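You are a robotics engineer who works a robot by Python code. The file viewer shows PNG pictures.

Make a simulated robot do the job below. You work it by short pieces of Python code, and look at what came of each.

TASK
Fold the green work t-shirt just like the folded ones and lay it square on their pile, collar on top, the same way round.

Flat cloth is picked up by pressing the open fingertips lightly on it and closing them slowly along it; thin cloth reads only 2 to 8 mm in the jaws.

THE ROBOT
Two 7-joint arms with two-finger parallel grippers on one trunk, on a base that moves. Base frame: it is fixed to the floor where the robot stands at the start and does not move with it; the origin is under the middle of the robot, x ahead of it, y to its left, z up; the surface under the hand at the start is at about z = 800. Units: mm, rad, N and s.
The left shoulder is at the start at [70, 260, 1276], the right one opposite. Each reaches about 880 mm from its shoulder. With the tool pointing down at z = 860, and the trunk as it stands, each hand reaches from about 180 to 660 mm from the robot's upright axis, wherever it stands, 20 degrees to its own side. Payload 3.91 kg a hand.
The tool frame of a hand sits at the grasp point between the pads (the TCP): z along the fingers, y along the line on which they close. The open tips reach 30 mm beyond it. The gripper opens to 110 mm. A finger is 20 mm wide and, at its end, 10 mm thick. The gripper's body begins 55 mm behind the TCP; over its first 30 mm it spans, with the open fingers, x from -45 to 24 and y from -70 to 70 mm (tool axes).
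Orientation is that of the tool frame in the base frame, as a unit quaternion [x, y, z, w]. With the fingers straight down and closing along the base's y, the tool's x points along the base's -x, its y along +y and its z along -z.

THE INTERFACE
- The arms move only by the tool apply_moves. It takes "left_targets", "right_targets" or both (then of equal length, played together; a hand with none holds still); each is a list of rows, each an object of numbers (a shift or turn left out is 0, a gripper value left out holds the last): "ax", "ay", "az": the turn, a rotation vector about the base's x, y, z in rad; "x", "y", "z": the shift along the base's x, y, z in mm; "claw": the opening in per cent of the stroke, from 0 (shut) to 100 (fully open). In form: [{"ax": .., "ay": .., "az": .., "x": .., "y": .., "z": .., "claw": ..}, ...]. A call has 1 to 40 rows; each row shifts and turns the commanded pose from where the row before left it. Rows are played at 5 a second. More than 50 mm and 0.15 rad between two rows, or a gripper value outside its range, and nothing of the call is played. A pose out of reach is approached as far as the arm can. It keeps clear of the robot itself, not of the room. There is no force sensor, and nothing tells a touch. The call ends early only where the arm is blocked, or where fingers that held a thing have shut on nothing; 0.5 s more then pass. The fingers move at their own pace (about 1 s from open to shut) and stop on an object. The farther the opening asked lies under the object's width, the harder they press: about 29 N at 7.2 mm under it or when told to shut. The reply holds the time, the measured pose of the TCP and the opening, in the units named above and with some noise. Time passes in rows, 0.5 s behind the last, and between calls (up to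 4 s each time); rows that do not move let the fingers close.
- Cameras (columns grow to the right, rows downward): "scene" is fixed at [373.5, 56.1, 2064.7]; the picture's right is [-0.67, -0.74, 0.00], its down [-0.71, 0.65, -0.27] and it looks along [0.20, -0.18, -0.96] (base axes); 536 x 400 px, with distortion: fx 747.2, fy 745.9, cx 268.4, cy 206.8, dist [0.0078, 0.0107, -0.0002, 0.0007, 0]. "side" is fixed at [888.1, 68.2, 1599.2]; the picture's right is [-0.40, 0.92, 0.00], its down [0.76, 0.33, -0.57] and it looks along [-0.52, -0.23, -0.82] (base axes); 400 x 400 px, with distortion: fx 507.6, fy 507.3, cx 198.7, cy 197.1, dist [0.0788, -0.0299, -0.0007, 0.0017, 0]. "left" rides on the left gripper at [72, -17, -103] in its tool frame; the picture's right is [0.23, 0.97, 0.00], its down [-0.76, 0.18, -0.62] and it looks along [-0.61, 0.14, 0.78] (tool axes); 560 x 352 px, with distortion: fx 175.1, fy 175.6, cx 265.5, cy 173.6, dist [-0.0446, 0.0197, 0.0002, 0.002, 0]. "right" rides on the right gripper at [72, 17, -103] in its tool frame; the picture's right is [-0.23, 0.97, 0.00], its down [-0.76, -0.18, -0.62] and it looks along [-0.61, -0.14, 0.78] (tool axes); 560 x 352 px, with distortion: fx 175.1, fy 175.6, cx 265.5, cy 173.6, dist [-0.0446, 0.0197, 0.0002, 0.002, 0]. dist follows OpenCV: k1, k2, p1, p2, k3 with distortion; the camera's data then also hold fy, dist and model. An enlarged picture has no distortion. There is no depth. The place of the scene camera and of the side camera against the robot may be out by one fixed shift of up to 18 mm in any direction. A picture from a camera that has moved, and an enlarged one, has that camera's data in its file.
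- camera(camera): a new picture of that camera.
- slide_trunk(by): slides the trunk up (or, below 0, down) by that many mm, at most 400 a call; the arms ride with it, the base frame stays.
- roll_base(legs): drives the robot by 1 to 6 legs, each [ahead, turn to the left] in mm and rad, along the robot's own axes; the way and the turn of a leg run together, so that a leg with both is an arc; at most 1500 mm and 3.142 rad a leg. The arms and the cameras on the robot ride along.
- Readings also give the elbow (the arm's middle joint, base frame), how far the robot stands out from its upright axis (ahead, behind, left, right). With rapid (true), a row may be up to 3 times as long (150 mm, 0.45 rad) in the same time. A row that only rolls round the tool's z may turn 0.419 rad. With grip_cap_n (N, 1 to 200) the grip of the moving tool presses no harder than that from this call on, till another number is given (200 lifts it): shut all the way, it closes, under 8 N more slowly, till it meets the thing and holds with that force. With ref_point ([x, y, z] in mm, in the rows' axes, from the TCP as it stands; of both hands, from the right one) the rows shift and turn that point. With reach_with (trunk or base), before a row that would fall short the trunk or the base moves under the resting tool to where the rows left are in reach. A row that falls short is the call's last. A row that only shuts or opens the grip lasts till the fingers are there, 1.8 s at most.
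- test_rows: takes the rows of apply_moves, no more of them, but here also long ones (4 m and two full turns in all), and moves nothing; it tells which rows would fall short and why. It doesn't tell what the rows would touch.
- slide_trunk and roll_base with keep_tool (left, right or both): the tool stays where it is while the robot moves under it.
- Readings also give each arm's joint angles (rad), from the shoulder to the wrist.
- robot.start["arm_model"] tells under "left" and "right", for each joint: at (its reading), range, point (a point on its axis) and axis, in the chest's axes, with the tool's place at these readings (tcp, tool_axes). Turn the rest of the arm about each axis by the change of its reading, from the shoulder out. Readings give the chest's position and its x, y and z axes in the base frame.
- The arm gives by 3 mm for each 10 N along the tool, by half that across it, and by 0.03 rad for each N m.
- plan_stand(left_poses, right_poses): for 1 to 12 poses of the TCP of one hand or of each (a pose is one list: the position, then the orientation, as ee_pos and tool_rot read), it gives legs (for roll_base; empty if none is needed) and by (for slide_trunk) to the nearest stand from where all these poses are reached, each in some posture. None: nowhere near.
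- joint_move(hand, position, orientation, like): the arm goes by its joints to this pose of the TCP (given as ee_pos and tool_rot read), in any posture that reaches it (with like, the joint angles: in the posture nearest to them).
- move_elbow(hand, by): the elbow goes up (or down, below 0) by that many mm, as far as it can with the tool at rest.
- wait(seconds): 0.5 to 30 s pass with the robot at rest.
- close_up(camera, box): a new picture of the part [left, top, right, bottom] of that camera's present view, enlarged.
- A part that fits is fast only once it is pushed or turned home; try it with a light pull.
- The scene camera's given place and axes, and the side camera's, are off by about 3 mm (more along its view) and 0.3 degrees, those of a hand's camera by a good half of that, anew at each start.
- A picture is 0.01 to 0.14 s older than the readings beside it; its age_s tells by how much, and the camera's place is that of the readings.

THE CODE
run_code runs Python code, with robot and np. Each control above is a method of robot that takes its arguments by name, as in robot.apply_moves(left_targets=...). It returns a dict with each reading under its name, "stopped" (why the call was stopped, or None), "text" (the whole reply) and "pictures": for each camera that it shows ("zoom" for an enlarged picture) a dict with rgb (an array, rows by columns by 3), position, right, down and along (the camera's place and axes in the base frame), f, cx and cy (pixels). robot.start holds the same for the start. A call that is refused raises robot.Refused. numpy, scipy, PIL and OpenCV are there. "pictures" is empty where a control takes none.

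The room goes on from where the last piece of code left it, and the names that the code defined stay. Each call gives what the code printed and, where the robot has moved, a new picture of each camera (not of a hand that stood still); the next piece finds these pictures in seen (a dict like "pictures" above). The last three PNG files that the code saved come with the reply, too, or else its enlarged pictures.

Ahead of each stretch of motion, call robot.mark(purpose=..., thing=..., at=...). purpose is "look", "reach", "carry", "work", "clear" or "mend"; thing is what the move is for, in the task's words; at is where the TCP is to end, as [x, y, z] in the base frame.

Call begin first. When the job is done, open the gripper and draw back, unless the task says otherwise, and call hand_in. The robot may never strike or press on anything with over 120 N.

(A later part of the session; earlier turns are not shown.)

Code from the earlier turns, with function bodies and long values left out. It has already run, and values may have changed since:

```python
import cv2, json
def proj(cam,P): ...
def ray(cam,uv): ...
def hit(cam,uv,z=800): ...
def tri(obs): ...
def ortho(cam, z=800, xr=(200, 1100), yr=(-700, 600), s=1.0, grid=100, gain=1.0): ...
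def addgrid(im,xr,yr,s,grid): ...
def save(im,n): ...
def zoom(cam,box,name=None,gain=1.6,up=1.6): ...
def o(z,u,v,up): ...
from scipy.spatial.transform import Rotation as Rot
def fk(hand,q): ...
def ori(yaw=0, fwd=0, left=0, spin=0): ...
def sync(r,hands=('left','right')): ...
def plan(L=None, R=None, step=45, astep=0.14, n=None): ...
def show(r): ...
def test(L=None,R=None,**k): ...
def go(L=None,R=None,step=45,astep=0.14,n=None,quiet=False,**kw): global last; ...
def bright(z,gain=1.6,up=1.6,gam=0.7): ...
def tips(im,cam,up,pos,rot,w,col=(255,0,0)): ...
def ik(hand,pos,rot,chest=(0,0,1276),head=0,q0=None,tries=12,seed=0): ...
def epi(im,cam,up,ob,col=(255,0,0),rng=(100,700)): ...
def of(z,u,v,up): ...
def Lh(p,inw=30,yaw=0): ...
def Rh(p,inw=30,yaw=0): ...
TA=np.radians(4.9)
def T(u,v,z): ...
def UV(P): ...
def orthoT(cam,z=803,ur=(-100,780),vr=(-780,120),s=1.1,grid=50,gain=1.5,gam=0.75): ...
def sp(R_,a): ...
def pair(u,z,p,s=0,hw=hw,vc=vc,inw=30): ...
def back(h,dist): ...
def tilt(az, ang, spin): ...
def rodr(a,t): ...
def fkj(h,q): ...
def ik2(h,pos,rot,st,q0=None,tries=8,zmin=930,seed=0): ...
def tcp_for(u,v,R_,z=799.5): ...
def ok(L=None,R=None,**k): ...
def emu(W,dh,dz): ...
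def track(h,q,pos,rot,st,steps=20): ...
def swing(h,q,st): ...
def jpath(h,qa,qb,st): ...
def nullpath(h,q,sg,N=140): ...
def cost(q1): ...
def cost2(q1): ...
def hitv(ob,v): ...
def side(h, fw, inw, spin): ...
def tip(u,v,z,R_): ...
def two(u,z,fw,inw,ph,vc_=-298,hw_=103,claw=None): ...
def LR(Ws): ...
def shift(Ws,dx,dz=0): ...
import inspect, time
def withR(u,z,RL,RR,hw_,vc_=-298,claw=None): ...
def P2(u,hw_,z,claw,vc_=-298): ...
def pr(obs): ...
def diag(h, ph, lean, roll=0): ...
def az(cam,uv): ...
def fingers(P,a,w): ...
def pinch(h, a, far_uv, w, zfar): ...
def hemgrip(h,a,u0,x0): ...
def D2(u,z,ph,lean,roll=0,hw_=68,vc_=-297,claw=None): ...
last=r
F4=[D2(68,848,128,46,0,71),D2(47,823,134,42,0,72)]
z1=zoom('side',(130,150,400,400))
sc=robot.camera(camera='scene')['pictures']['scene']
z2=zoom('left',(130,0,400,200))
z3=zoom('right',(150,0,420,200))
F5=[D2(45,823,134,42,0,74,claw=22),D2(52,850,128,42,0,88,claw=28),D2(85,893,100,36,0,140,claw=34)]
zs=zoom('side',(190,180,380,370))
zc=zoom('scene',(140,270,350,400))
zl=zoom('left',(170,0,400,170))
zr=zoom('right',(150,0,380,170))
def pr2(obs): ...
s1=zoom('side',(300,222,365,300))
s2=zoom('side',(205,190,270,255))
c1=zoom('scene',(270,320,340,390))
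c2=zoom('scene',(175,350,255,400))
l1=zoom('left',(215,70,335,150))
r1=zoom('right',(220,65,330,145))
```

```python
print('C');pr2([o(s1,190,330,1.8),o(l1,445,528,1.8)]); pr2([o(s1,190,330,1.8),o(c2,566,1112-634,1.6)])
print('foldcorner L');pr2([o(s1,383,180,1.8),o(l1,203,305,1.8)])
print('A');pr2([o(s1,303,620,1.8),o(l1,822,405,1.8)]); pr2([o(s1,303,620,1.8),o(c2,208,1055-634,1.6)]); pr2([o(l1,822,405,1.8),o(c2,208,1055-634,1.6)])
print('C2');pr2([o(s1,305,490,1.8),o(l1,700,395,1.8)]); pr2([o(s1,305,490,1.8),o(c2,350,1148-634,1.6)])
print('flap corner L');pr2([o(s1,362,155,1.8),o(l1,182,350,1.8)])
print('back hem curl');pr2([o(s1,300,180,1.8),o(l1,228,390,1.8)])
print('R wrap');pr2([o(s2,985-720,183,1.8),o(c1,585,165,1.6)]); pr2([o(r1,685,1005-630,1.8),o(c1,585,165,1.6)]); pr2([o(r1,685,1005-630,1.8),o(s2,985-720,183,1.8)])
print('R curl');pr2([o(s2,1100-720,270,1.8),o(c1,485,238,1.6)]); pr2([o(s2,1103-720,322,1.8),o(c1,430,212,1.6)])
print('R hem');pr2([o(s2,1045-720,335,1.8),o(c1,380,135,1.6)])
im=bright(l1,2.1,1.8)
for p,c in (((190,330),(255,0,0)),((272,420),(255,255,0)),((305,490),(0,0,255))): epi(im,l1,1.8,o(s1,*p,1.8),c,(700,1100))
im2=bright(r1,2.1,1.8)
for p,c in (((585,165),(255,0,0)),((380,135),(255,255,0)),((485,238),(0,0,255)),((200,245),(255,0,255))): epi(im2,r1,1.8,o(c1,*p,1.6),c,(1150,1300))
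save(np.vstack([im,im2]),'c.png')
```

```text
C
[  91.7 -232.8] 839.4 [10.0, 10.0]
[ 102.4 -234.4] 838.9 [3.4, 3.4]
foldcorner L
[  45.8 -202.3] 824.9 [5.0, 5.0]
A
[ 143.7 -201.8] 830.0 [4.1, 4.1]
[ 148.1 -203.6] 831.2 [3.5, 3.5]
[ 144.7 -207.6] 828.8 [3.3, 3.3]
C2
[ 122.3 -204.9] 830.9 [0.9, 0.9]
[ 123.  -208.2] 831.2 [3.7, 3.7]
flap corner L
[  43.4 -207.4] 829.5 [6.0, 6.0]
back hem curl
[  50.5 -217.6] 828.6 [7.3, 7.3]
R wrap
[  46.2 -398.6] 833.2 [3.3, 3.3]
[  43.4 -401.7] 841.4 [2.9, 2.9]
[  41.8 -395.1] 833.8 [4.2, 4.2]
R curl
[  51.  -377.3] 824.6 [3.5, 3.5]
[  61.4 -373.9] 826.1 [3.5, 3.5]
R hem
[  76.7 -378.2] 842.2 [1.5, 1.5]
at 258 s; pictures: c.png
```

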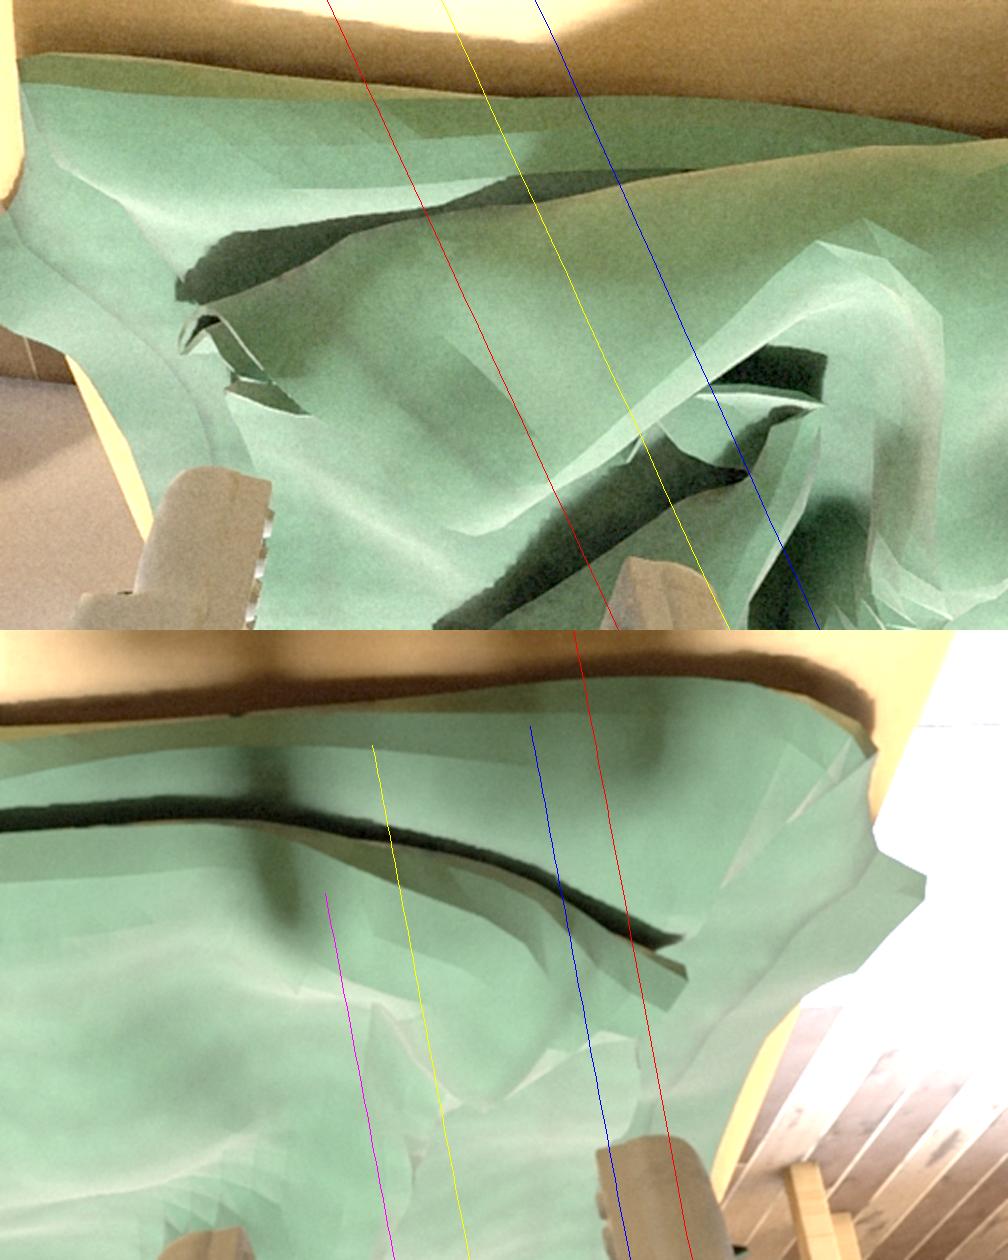

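```python
aL=diag('left',160,8,10); aR=diag('right',90,14,-6)
PL=pinch('left',aL,(103,-243),40,826.5); PL1=pinch('left',aL,(96,-223),4,829)
PR=pinch('right',aR,(93,-386),40,831); PR1=pinch('right',aR,(76,-386),4,829)
print(fingers(PL,aL,40),fingers(PL1,aL,4)); print(fingers(PR,aR,40),fingers(PR1,aR,4))
GL=[(PL+[0,0,45],aL,36),(PL,aL,36),(PL1,aL,3),(None,None,0)]; GR=[(PR+[0,0,45],aR,36),(PR,aR,36),(PR1,aR,3),(None,None,0)]
print(UV(PL+30*aL.apply([0,0,1])),UV(PR+30*aR.apply([0,0,1])))
im=bright(zc,1.8,2.2); tips(im,zc,2.2,PL,aL,40); tips(im,zc,2.2,PR,aR,40); save(im,'a.png')
im=bright(zs,1.8,2.6); tips(im,zs,2.6,PL,aL,40); tips(im,zs,2.6,PR,aR,40); save(im,'b.png')
print(ok(L=GL,R=GR))
```

```text
[([90.4, -205.7], np.float64(833.4)), ([103.0, -243.0], np.float64(824.8))] [([94.7, -219.3], np.float64(829.7)), ([96.0, -223.0], np.float64(827.3))]
[([93.0, -386.0], np.float64(831.0)), ([53.2, -385.0], np.float64(825.9))] [([76.0, -386.0], np.float64(829.0)), ([72.0, -385.9], np.float64(827.6))]
[  87.4 -227.7] [  73.1 -375.8]
True
at 258 s; pictures: scene, side, a.png, b.png
```

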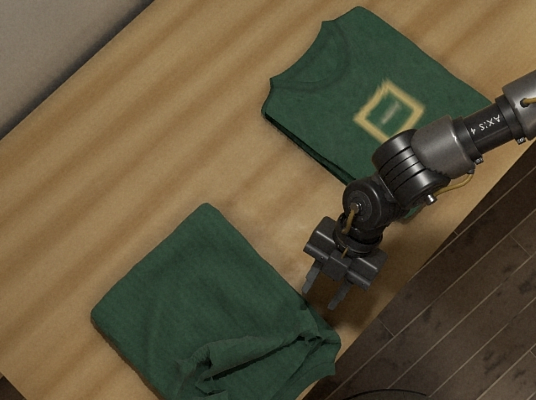

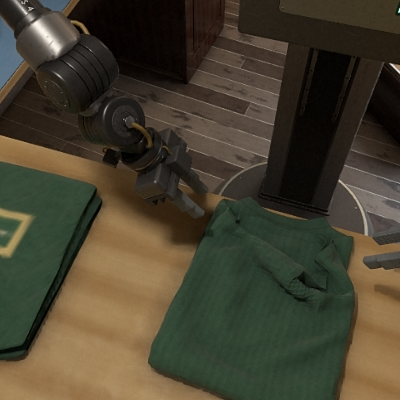

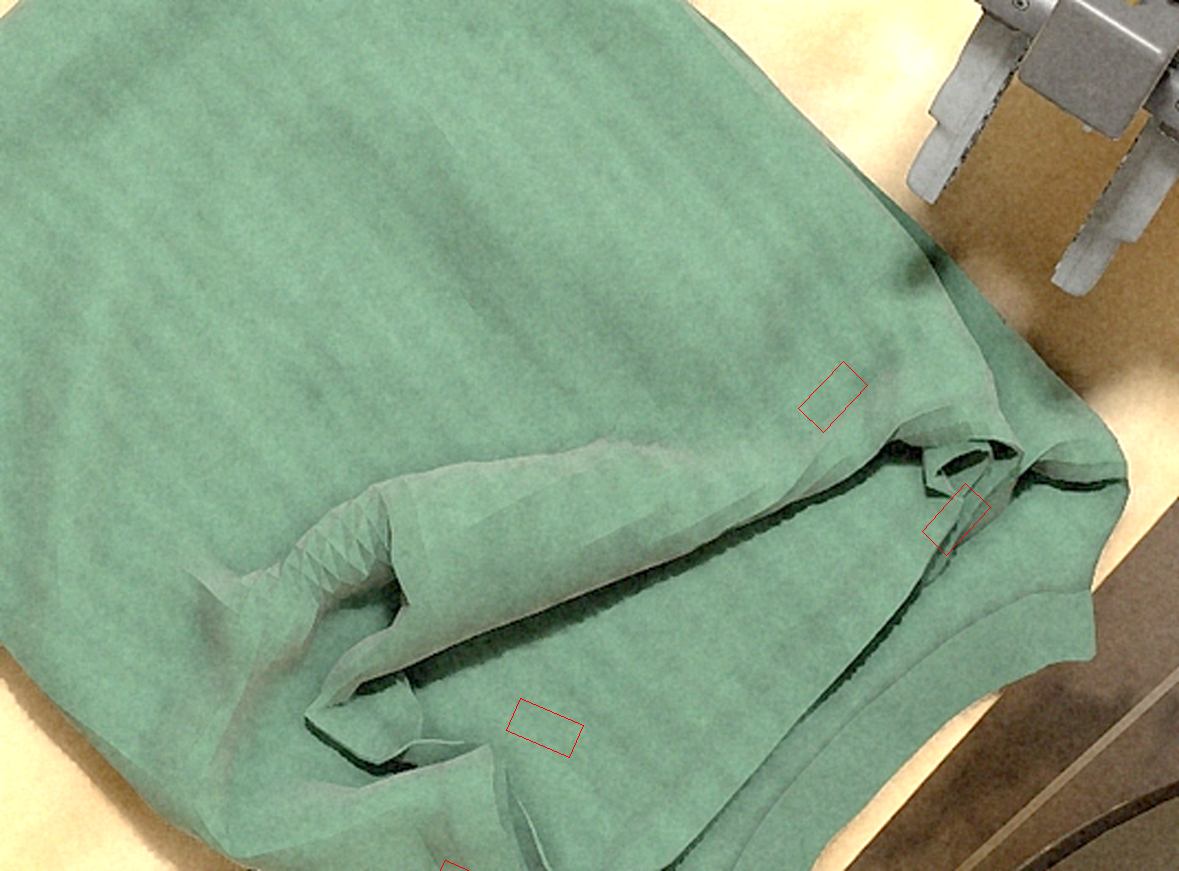

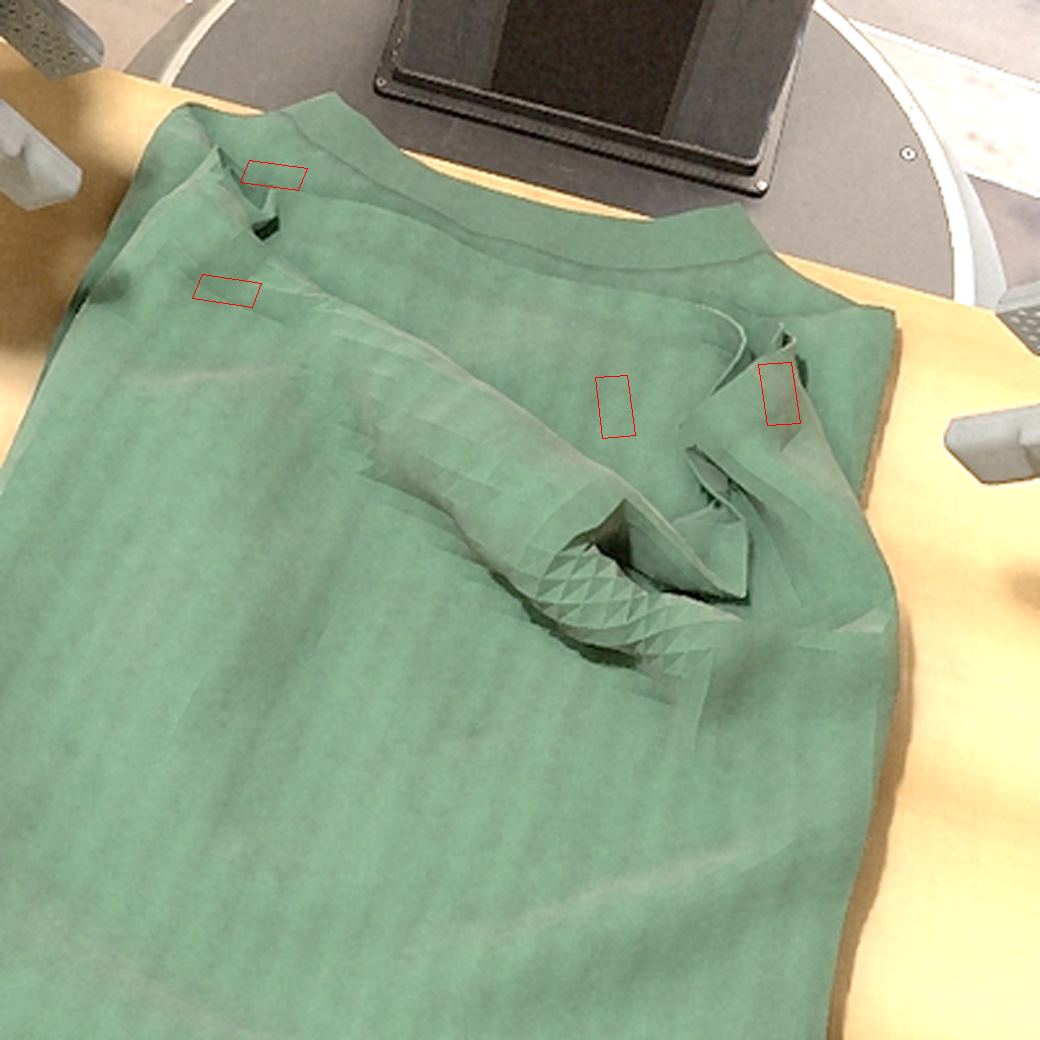

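```python
d5=T(5,0,0)-T(0,0,0)
GL=[(w[0]+d5 if w[0] is not None else None,)+tuple(w[1:]) for w in GL]
robot.mark(purpose='mend',thing='green work t-shirt (hem corners that flopped inward)',at=[float(x) for x in GL[2][0]])
r=go(L=GL,R=GR,n=[0,3,6,2])
zs=zoom('side',(190,160,390,360)); save(bright(zs,1.8,2.4),'a.png')
zl=zoom('left',(170,40,370,180)); zr=zoom('right',(170,40,370,180))
save(np.hstack([bright(zl,2.2,1.4),bright(zr,2.4,1.4)]),'b.png')
```

```text
left [441.4  87.5 859.8] err [ 1.6  0.4 -0.2] aerr 0.004 w 2.7 q [1.822, -0.03, -2.231, 1.71, -0.977, 0.37, 0.454] elb [422.0, 244.0, 1262.0]
right [428.5 -70.1 859.5] err [ 1.1 -0.1 -0.7] aerr 0.001 w 3.4 q [1.772, 0.298, -2.164, 2.155, -0.792, -0.262, 1.735] elb [465.0, -326.0, 1243.0]
t 273.7 stopped None base [2.7, -16.3, 0.088] chest z 1186.1
at 274 s; pictures: scene, right, left, side, a.png, b.png
```

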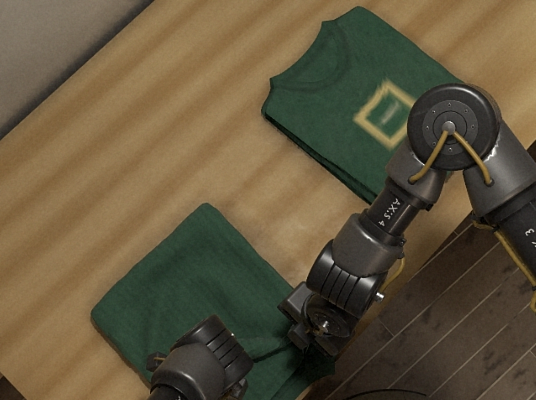

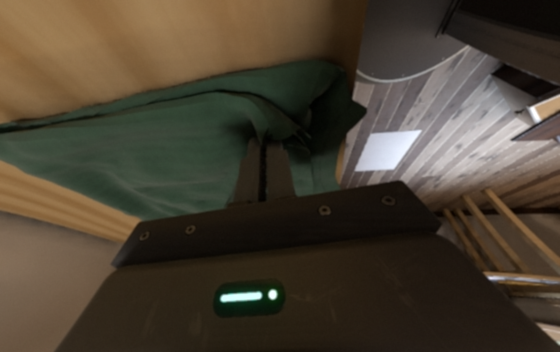

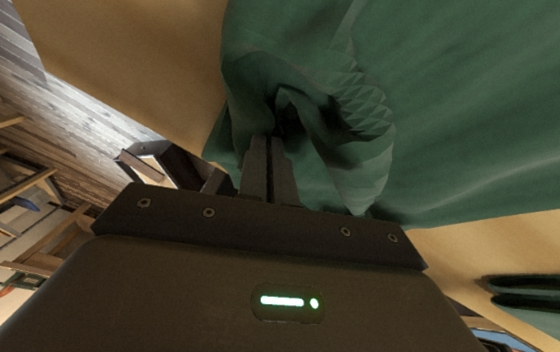

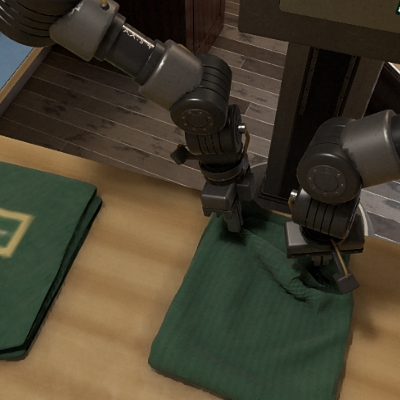

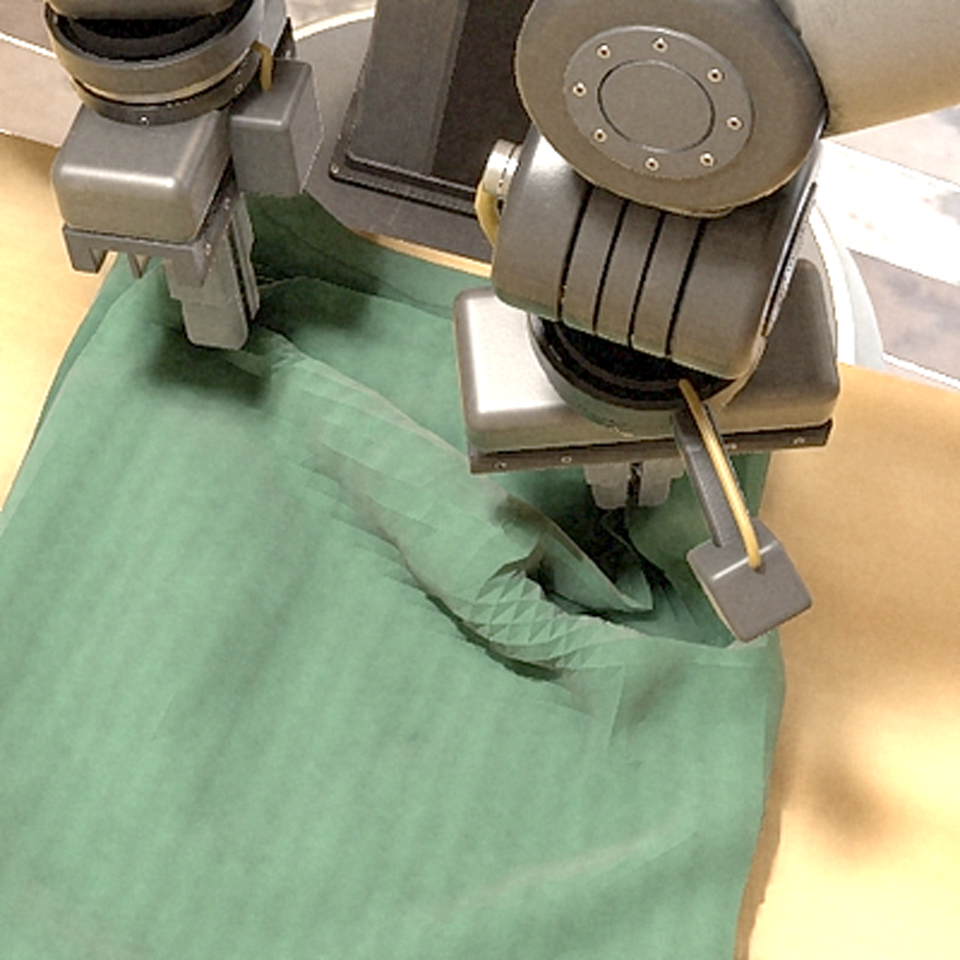

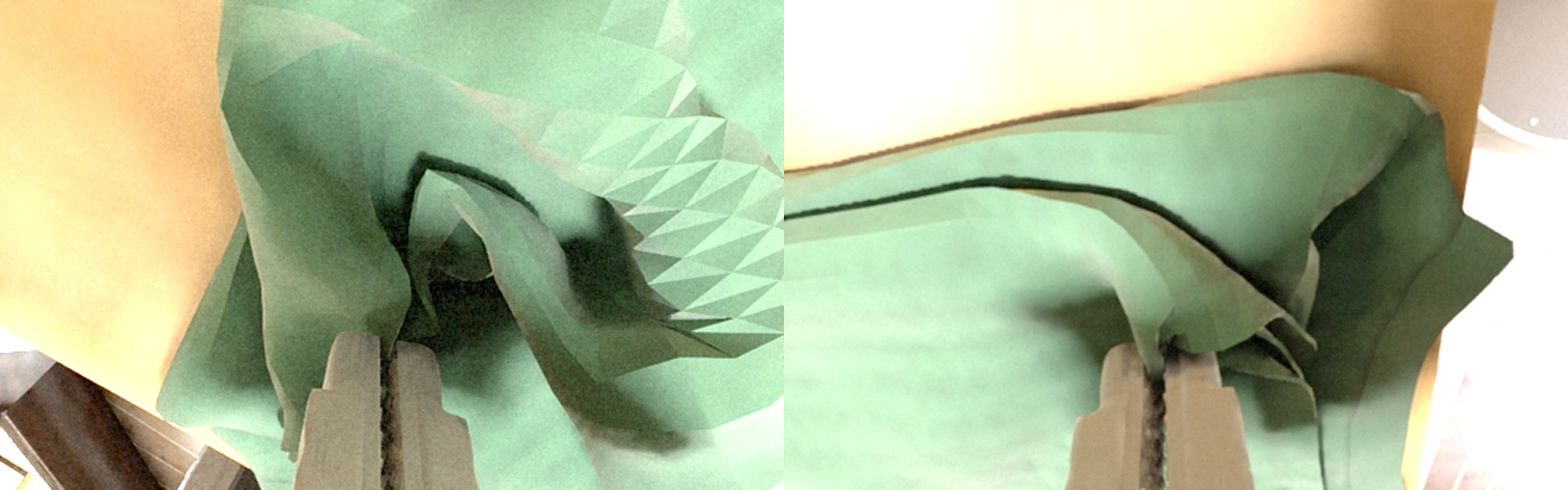

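```python
bL=diag('left',160,8,-8); cL=diag('left',160,8,-24); bR=diag('right',90,24,-4); cR=diag('right',90,32,-4)
Lw=[(tip(70,-197,848,bL),bL,0),(tip(41,-172,838,cL),cL,0)]; Rw=[(tip(60,-396,845,bR),bR,0),(tip(42,-416,838,cR),cR,0)]
robot.mark(purpose='mend',thing='green work t-shirt (pull the hem straight)',at=[float(x) for x in Lw[-1][0]])
if ok(L=Lw,R=Rw): r=go(L=Lw,R=Rw,n=[3,4])
zs=zoom('side',(190,160,390,360)); save(bright(zs,1.8,2.4),'a.png')
zc=zoom('scene',(140,270,350,400)); save(bright(zc,1.8,2.0),'c.png')
zl=zoom('left',(170,20,400,180)); zr=zoom('right',(150,20,380,180))
save(np.hstack([bright(zl,2.2,1.4),bright(zr,2.4,1.4)]),'b.png')
```

```text
left [379.5 150.9 864. ] err [ 1.6  0.1 -1.1] aerr 0.003 w 2.7 q [1.721, 0.604, -2.185, 2.26, -0.625, -0.216, 0.267] elb [357.0, 469.0, 1219.0]
right [ 401.6 -121.3  863.6] err [ 1.  -0.4  0.2] aerr 0.005 w 3.4 q [1.649, 0.717, -2.164, 2.283, -0.518, -0.267, 1.332] elb [414.0, -474.0, 1194.0]
t 275.6 stopped None base [2.7, -16.3, 0.088] chest z 1187.6
at 277 s; pictures: scene, right, left, side, a.png, c.png, b.png
```

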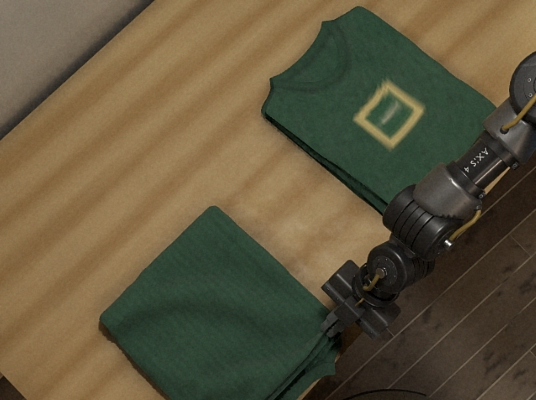

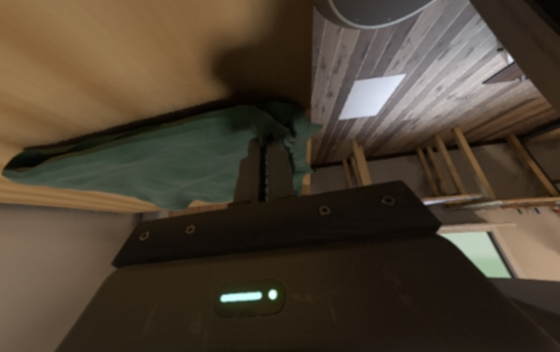

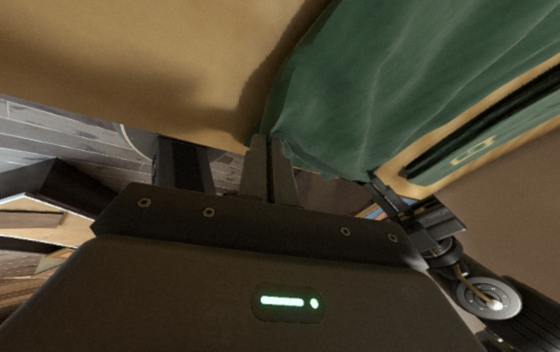

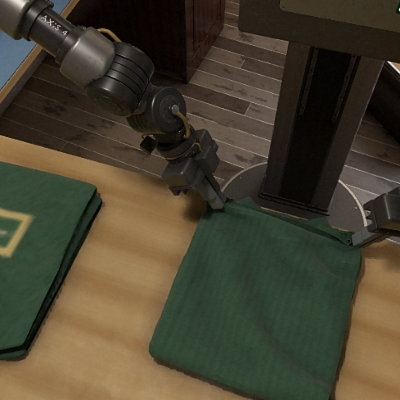

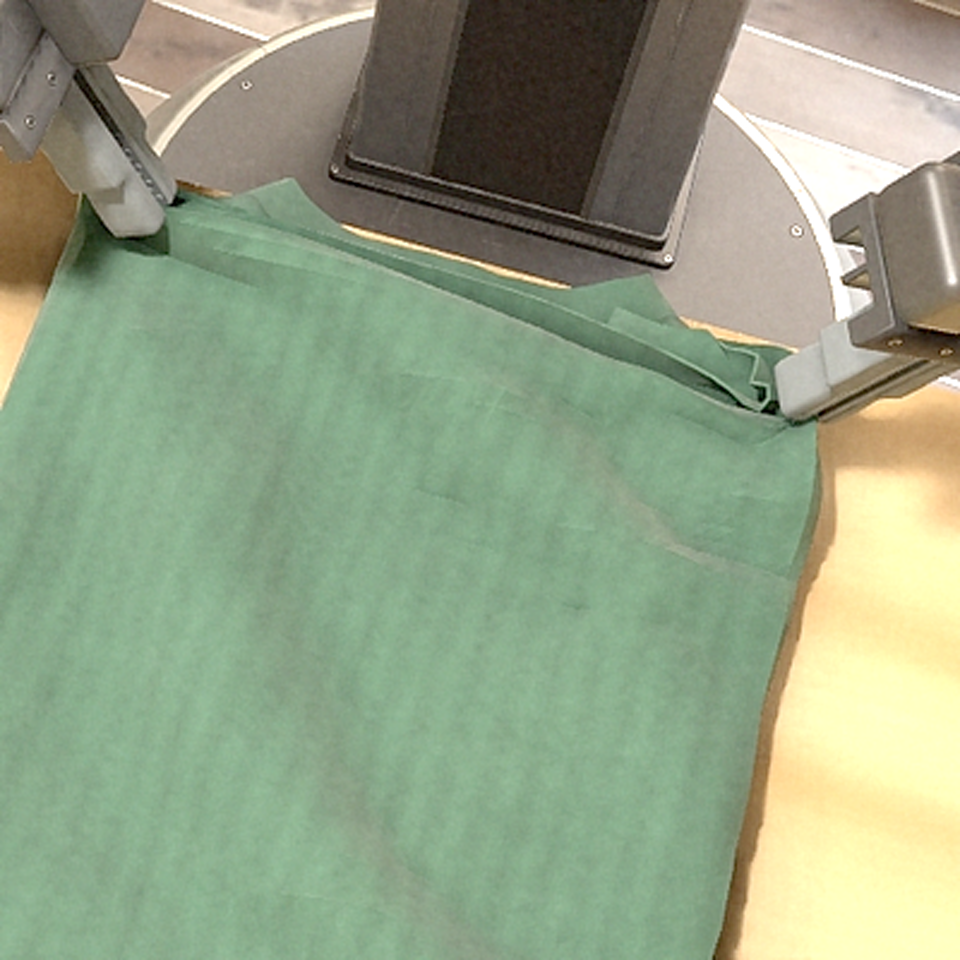

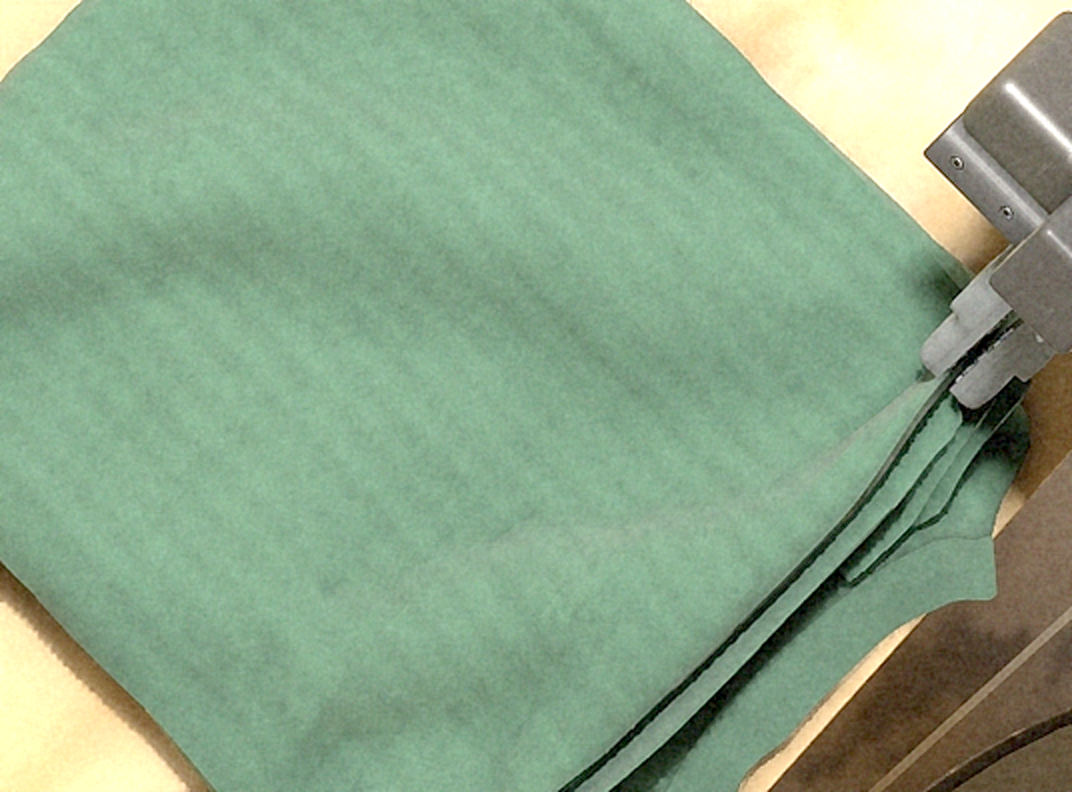

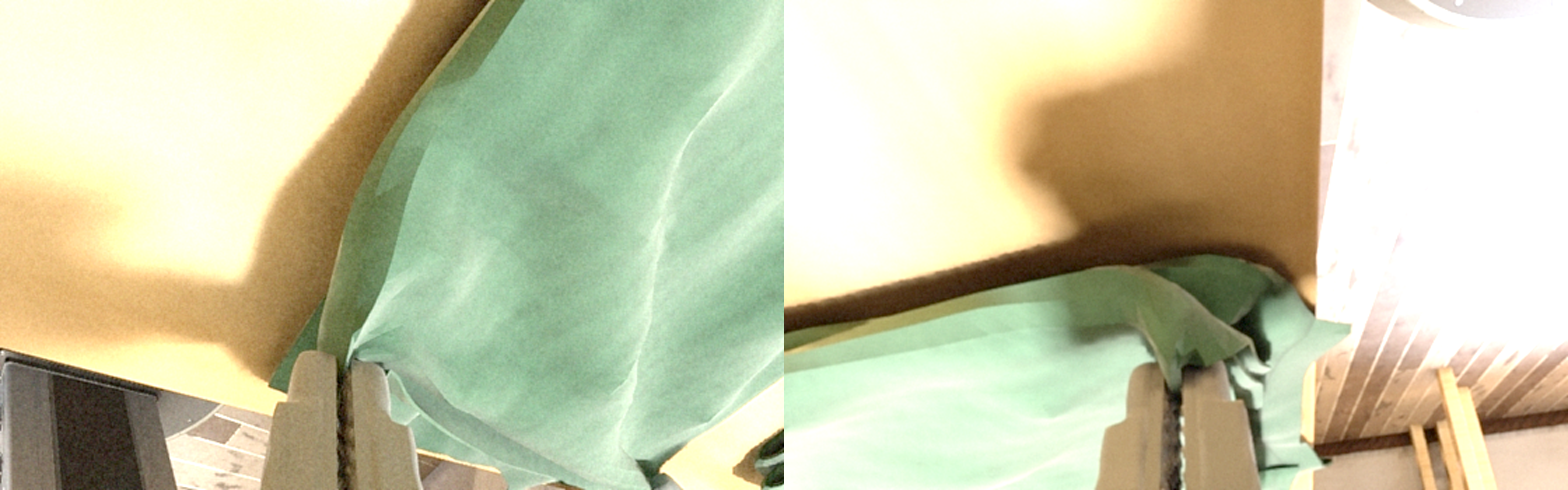

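```python
sc=robot.camera(camera='scene')['pictures']['scene']; sd=zoom('side',(120,160,390,400))
A=orthoT(sc,z=818,ur=(-50,400),vr=(-480,-110),s=1.9); B=orthoT(sd,z=818,ur=(-50,400),vr=(-480,-110),s=1.9)
save(np.hstack([A,B]),'a.png')
zr=zoom('right',(0,60,330,220)); save(bright(zr,2.2,2.4),'b.png')
```

```text
at 277 s; pictures: a.png, b.png
```

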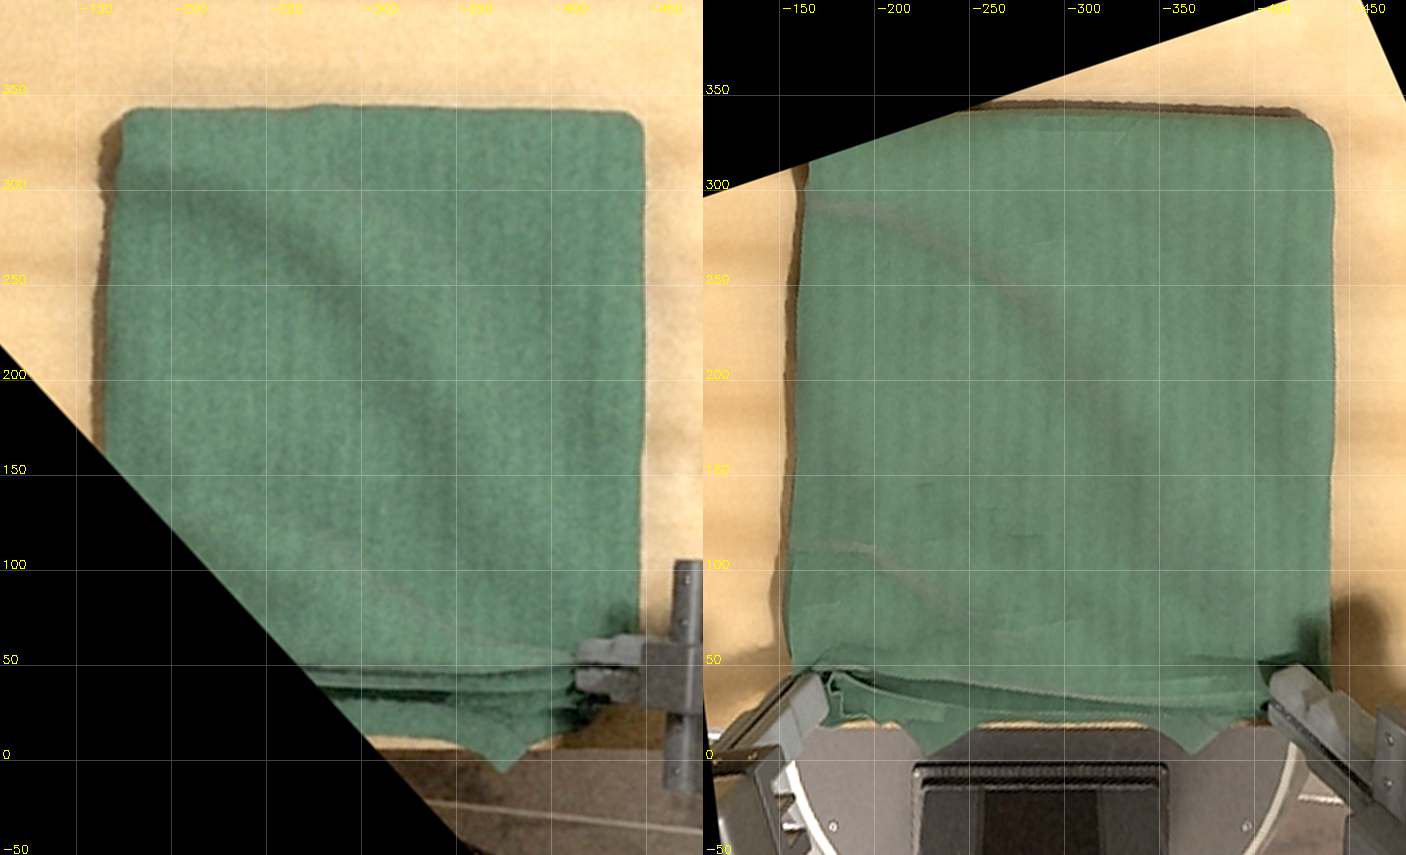

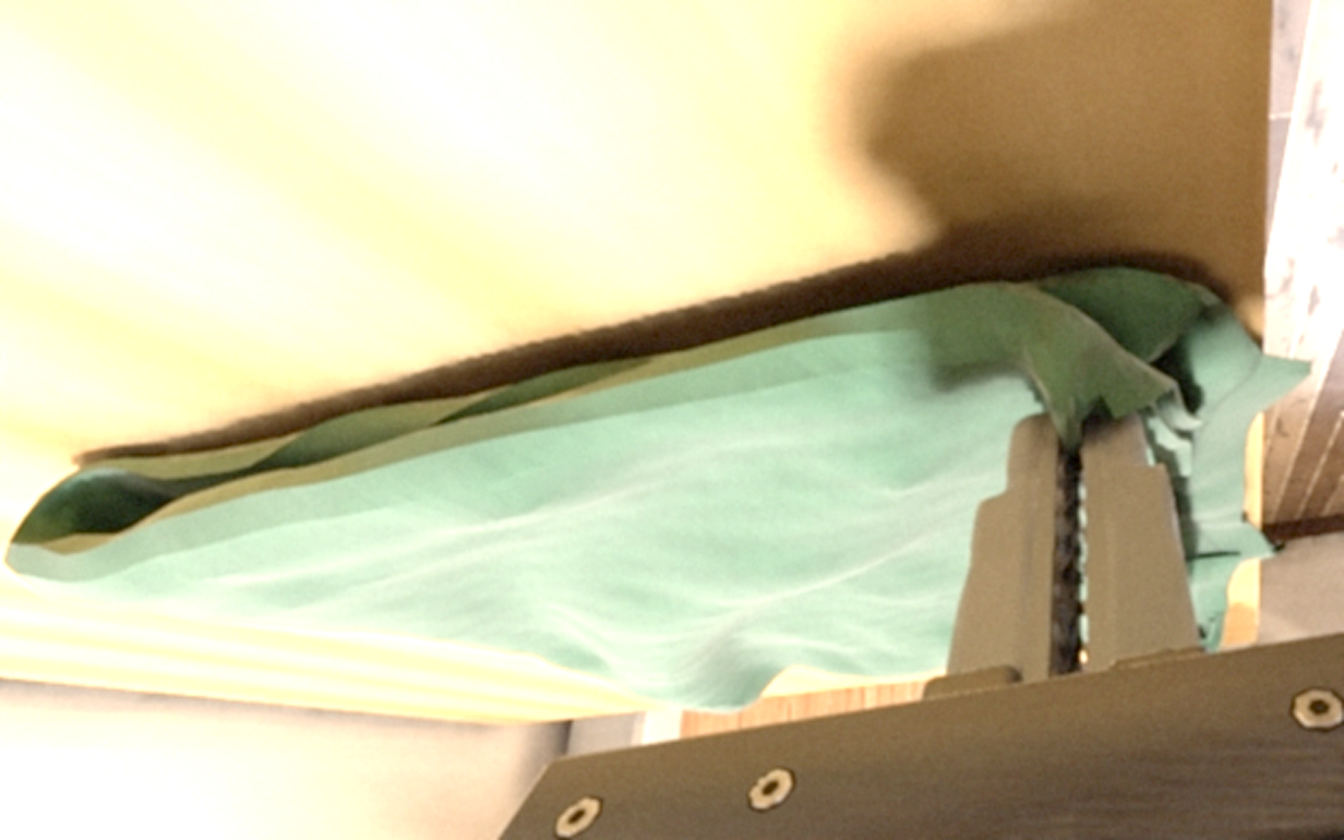

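```python
PY=np.radians(7.7); PO=np.array([464.,-461.]); PS=np.array([np.cos(PY),np.sin(PY)]); PX=np.array([-PS[1],PS[0]])
def E(h,fw,inw,yaw=None):
    a=side(h,fw,inw,270 if h=='left' else 90)
    return a if yaw is None else Rot.from_euler('z',yaw-TA)*a
def PP(s,x,z): return np.r_[PO+s*PS+x*PX,z]
def E2(u,z,fw,inw,hw_=85,vc_=-297,claw=None):
    a,b=E('left',fw,inw),E('right',fw,inw); return (tip(u,vc_+hw_,z,a),a,claw),(tip(u,vc_-hw_,z,b),b,claw)
def EP(s,z,fw,inw,hw_=85,xc=0,claw=None):
    a,b=E('left',fw,inw,PY),E('right',fw,inw,PY)
    return (PP(s,xc+hw_,z)-30*a.apply([0,0,1]),a,claw),(PP(s,xc-hw_,z)-30*b.apply([0,0,1]),b,claw)
t0=time.time()
for bx in (2.7,-150):
  for cz in (1186,1330):
    out=[]
    for W in (E2(-3,803,70,22,73),E2(-63,803,75,22,73),E2(60,1000,50,22),E2(150,1150,40,22)):
        m=ik2('left',W[0][0],W[0][1],(bx,-16+(bx-2.7)*0.087,5,cz),q0=last['left_joint angles'],tries=2,zmin=850); out.append((round(float(m[0]),2),np.round(m[1],1).tolist(),np.round(m[2]).tolist()))
    print(bx,cz); [print('   ',x) for x in out]
print(time.time()-t0)
```

```text
2.7 1186
    (-0.01, [-0.5, 0.3, -0.8, 2.3, 0.5, -0.4, -1.7], [-109.0, 319.0, 848.0])
    (0.23, [-0.4, 0.4, -1.2, 2.3, 0.8, -0.2, -1.7], [-103.0, 372.0, 861.0])
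    (-0.5, [2.5, -0.4, -2.6, 2.5, -0.4, -1.3, 2.4], [284.0, 106.0, 1448.0])
    (0.18, [2.3, 0.5, -1.8, 2.3, -1.0, -0.2, 1.8], [292.0, 430.0, 1416.0])
2.7 1330
    (0.72, [-0.2, 0.4, -1.1, 1.8, 0.7, -0.1, -1.3], [-26.0, 367.0, 977.0])
    (0.71, [-0.4, 0.4, -1.1, 1.7, 0.8, 0.1, -1.4], [-82.0, 353.0, 989.0])
    (0.01, [0.8, 0.6, -1.4, 2.5, -0.7, -1.5, 0.6], [261.0, 462.0, 1097.0])
    (0.1, [2.0, 0.4, -1.9, 2.4, -1.0, -0.6, 1.7], [364.0, 411.0, 1468.0])
-150 1186
    (-0.01, [0.2, 0.5, -1.2, 2.1, 0.7, -0.7, -1.2], [-26.0, 392.0, 848.0])
    (-0.01, [-0.1, 0.4, -1.0, 2.1, 0.7, -0.5, -1.5], [-126.0, 360.0, 828.0])
    (0.25, [1.8, 0.5, -1.8, 2.3, -1.0, -0.8, 1.4], [219.0, 427.0, 1250.0])
    (0.48, [2.1, 0.5, -1.7, 1.8, -1.0, -0.1, 1.2], [192.0, 407.0, 1352.0])
-150 1330
    (0.79, [0.2, 0.4, -1.3, 1.6, 0.7, -0.3, -1.0], [-33.0, 364.0, 980.0])
    (0.75, [-0.0, 0.4, -1.2, 1.6, 0.7, -0.1, -1.1], [-102.0, 351.0, 968.0])
    (0.42, [1.0, 0.6, -1.4, 2.1, -0.5, -1.0, 0.4], [153.0, 458.0, 1159.0])
    (0.54, [1.7, 0.5, -1.7, 1.8, -0.9, -0.4, 1.1], [223.0, 424.0, 1379.0])
0.537949800491333
at 277 s; pictures: none, as the robot has not moved
```

```python
t0=time.time()
for st in ((230,-250,-15),(230,-350,-5),(200,-440,7.7),(270,-400,0),(270,-470,7.7)):
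  for cz in (1280,1400):
    out=[]
    for W in (EP(20,1145,40,22),EP(170,1040,15,22),EP(265,920,-12,22),EP(292,850,-28,22)):
        out.append(tuple(round(float(ik2(h,w[0],w[1],st+(cz,),q0=last[h+'_joint angles'],tries=2,zmin=900)[0]),2) for h,w in zip(('left','right'),W)))
    print(st,cz,out)
print(time.time()-t0)
```

```text
(230, -250, -15) 1280 [(-0.34, -0.57), (0.16, 0.38), (0.51, 0.41), (0.53, -0.47)]
(230, -250, -15) 1400 [(-0.8, -0.45), (0.3, 0.5), (0.54, 0.43), (0.55, -0.53)]
(230, -350, -5) 1280 [(-0.5, -1.1), (0.06, 0.16), (0.51, 0.45), (0.5, 0.06)]
(230, -350, -5) 1400 [(-0.52, -1.08), (0.2, 0.29), (0.53, 0.46), (0.48, -0.36)]
(200, -440, 7.7) 1280 [(-0.67, -1.28), (0.21, 0.09), (0.49, 0.47), (0.27, 0.31)]
(200, -440, 7.7) 1400 [(-0.3, -0.95), (0.35, 0.23), (0.49, 0.49), (-0.23, -0.15)]
(270, -400, 0) 1280 [(-0.72, -1.25), (-0.15, -0.1), (0.51, 0.47), (0.5, 0.43)]
(270, -400, 0) 1400 [(-0.55, -1.5), (0.07, 0.1), (0.53, 0.49), (0.5, 0.2)]
(270, -470, 7.7) 1280 [(-0.93, -1.38), (-0.11, -0.19), (0.5, 0.49), (0.47, 0.46)]
(270, -470, 7.7) 1400 [(-0.58, -0.74), (0.09, 0.05), (0.51, 0.51), (0.43, 0.48)]
2.6593079566955566
at 277 s; pictures: none, as the robot has not moved
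```

```python
sd=robot.camera(camera='side')['pictures']['side']; sc=robot.camera(camera='scene')['pictures']['scene']
z1=zoom('side',(0,0,220,220)); z2=zoom('scene',(340,0,536,260))
save(np.hstack([cv2.resize(bright(z1,2.0,1),(760,760)),cv2.resize(bright(z2,2.0,1),(1028,760))]),'a.png')
save(ortho(sd,z=0,xr=(-900,600),yr=(-1700,400),s=0.55,grid=200,gain=2.0),'b.png')
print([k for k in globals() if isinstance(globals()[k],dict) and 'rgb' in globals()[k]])
st_=robot.start['pictures']; print(st_.keys())
save(np.vstack([bright(st_['left'],1.6,1.7),bright(st_['right'],1.6,1.7)]),'c.png')
```

```text
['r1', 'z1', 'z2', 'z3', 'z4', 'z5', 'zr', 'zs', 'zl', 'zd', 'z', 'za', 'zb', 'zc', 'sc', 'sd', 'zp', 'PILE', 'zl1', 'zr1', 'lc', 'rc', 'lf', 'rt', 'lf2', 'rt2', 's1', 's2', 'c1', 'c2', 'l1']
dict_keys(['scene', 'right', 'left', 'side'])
at 277 s; pictures: a.png, b.png, c.png
```

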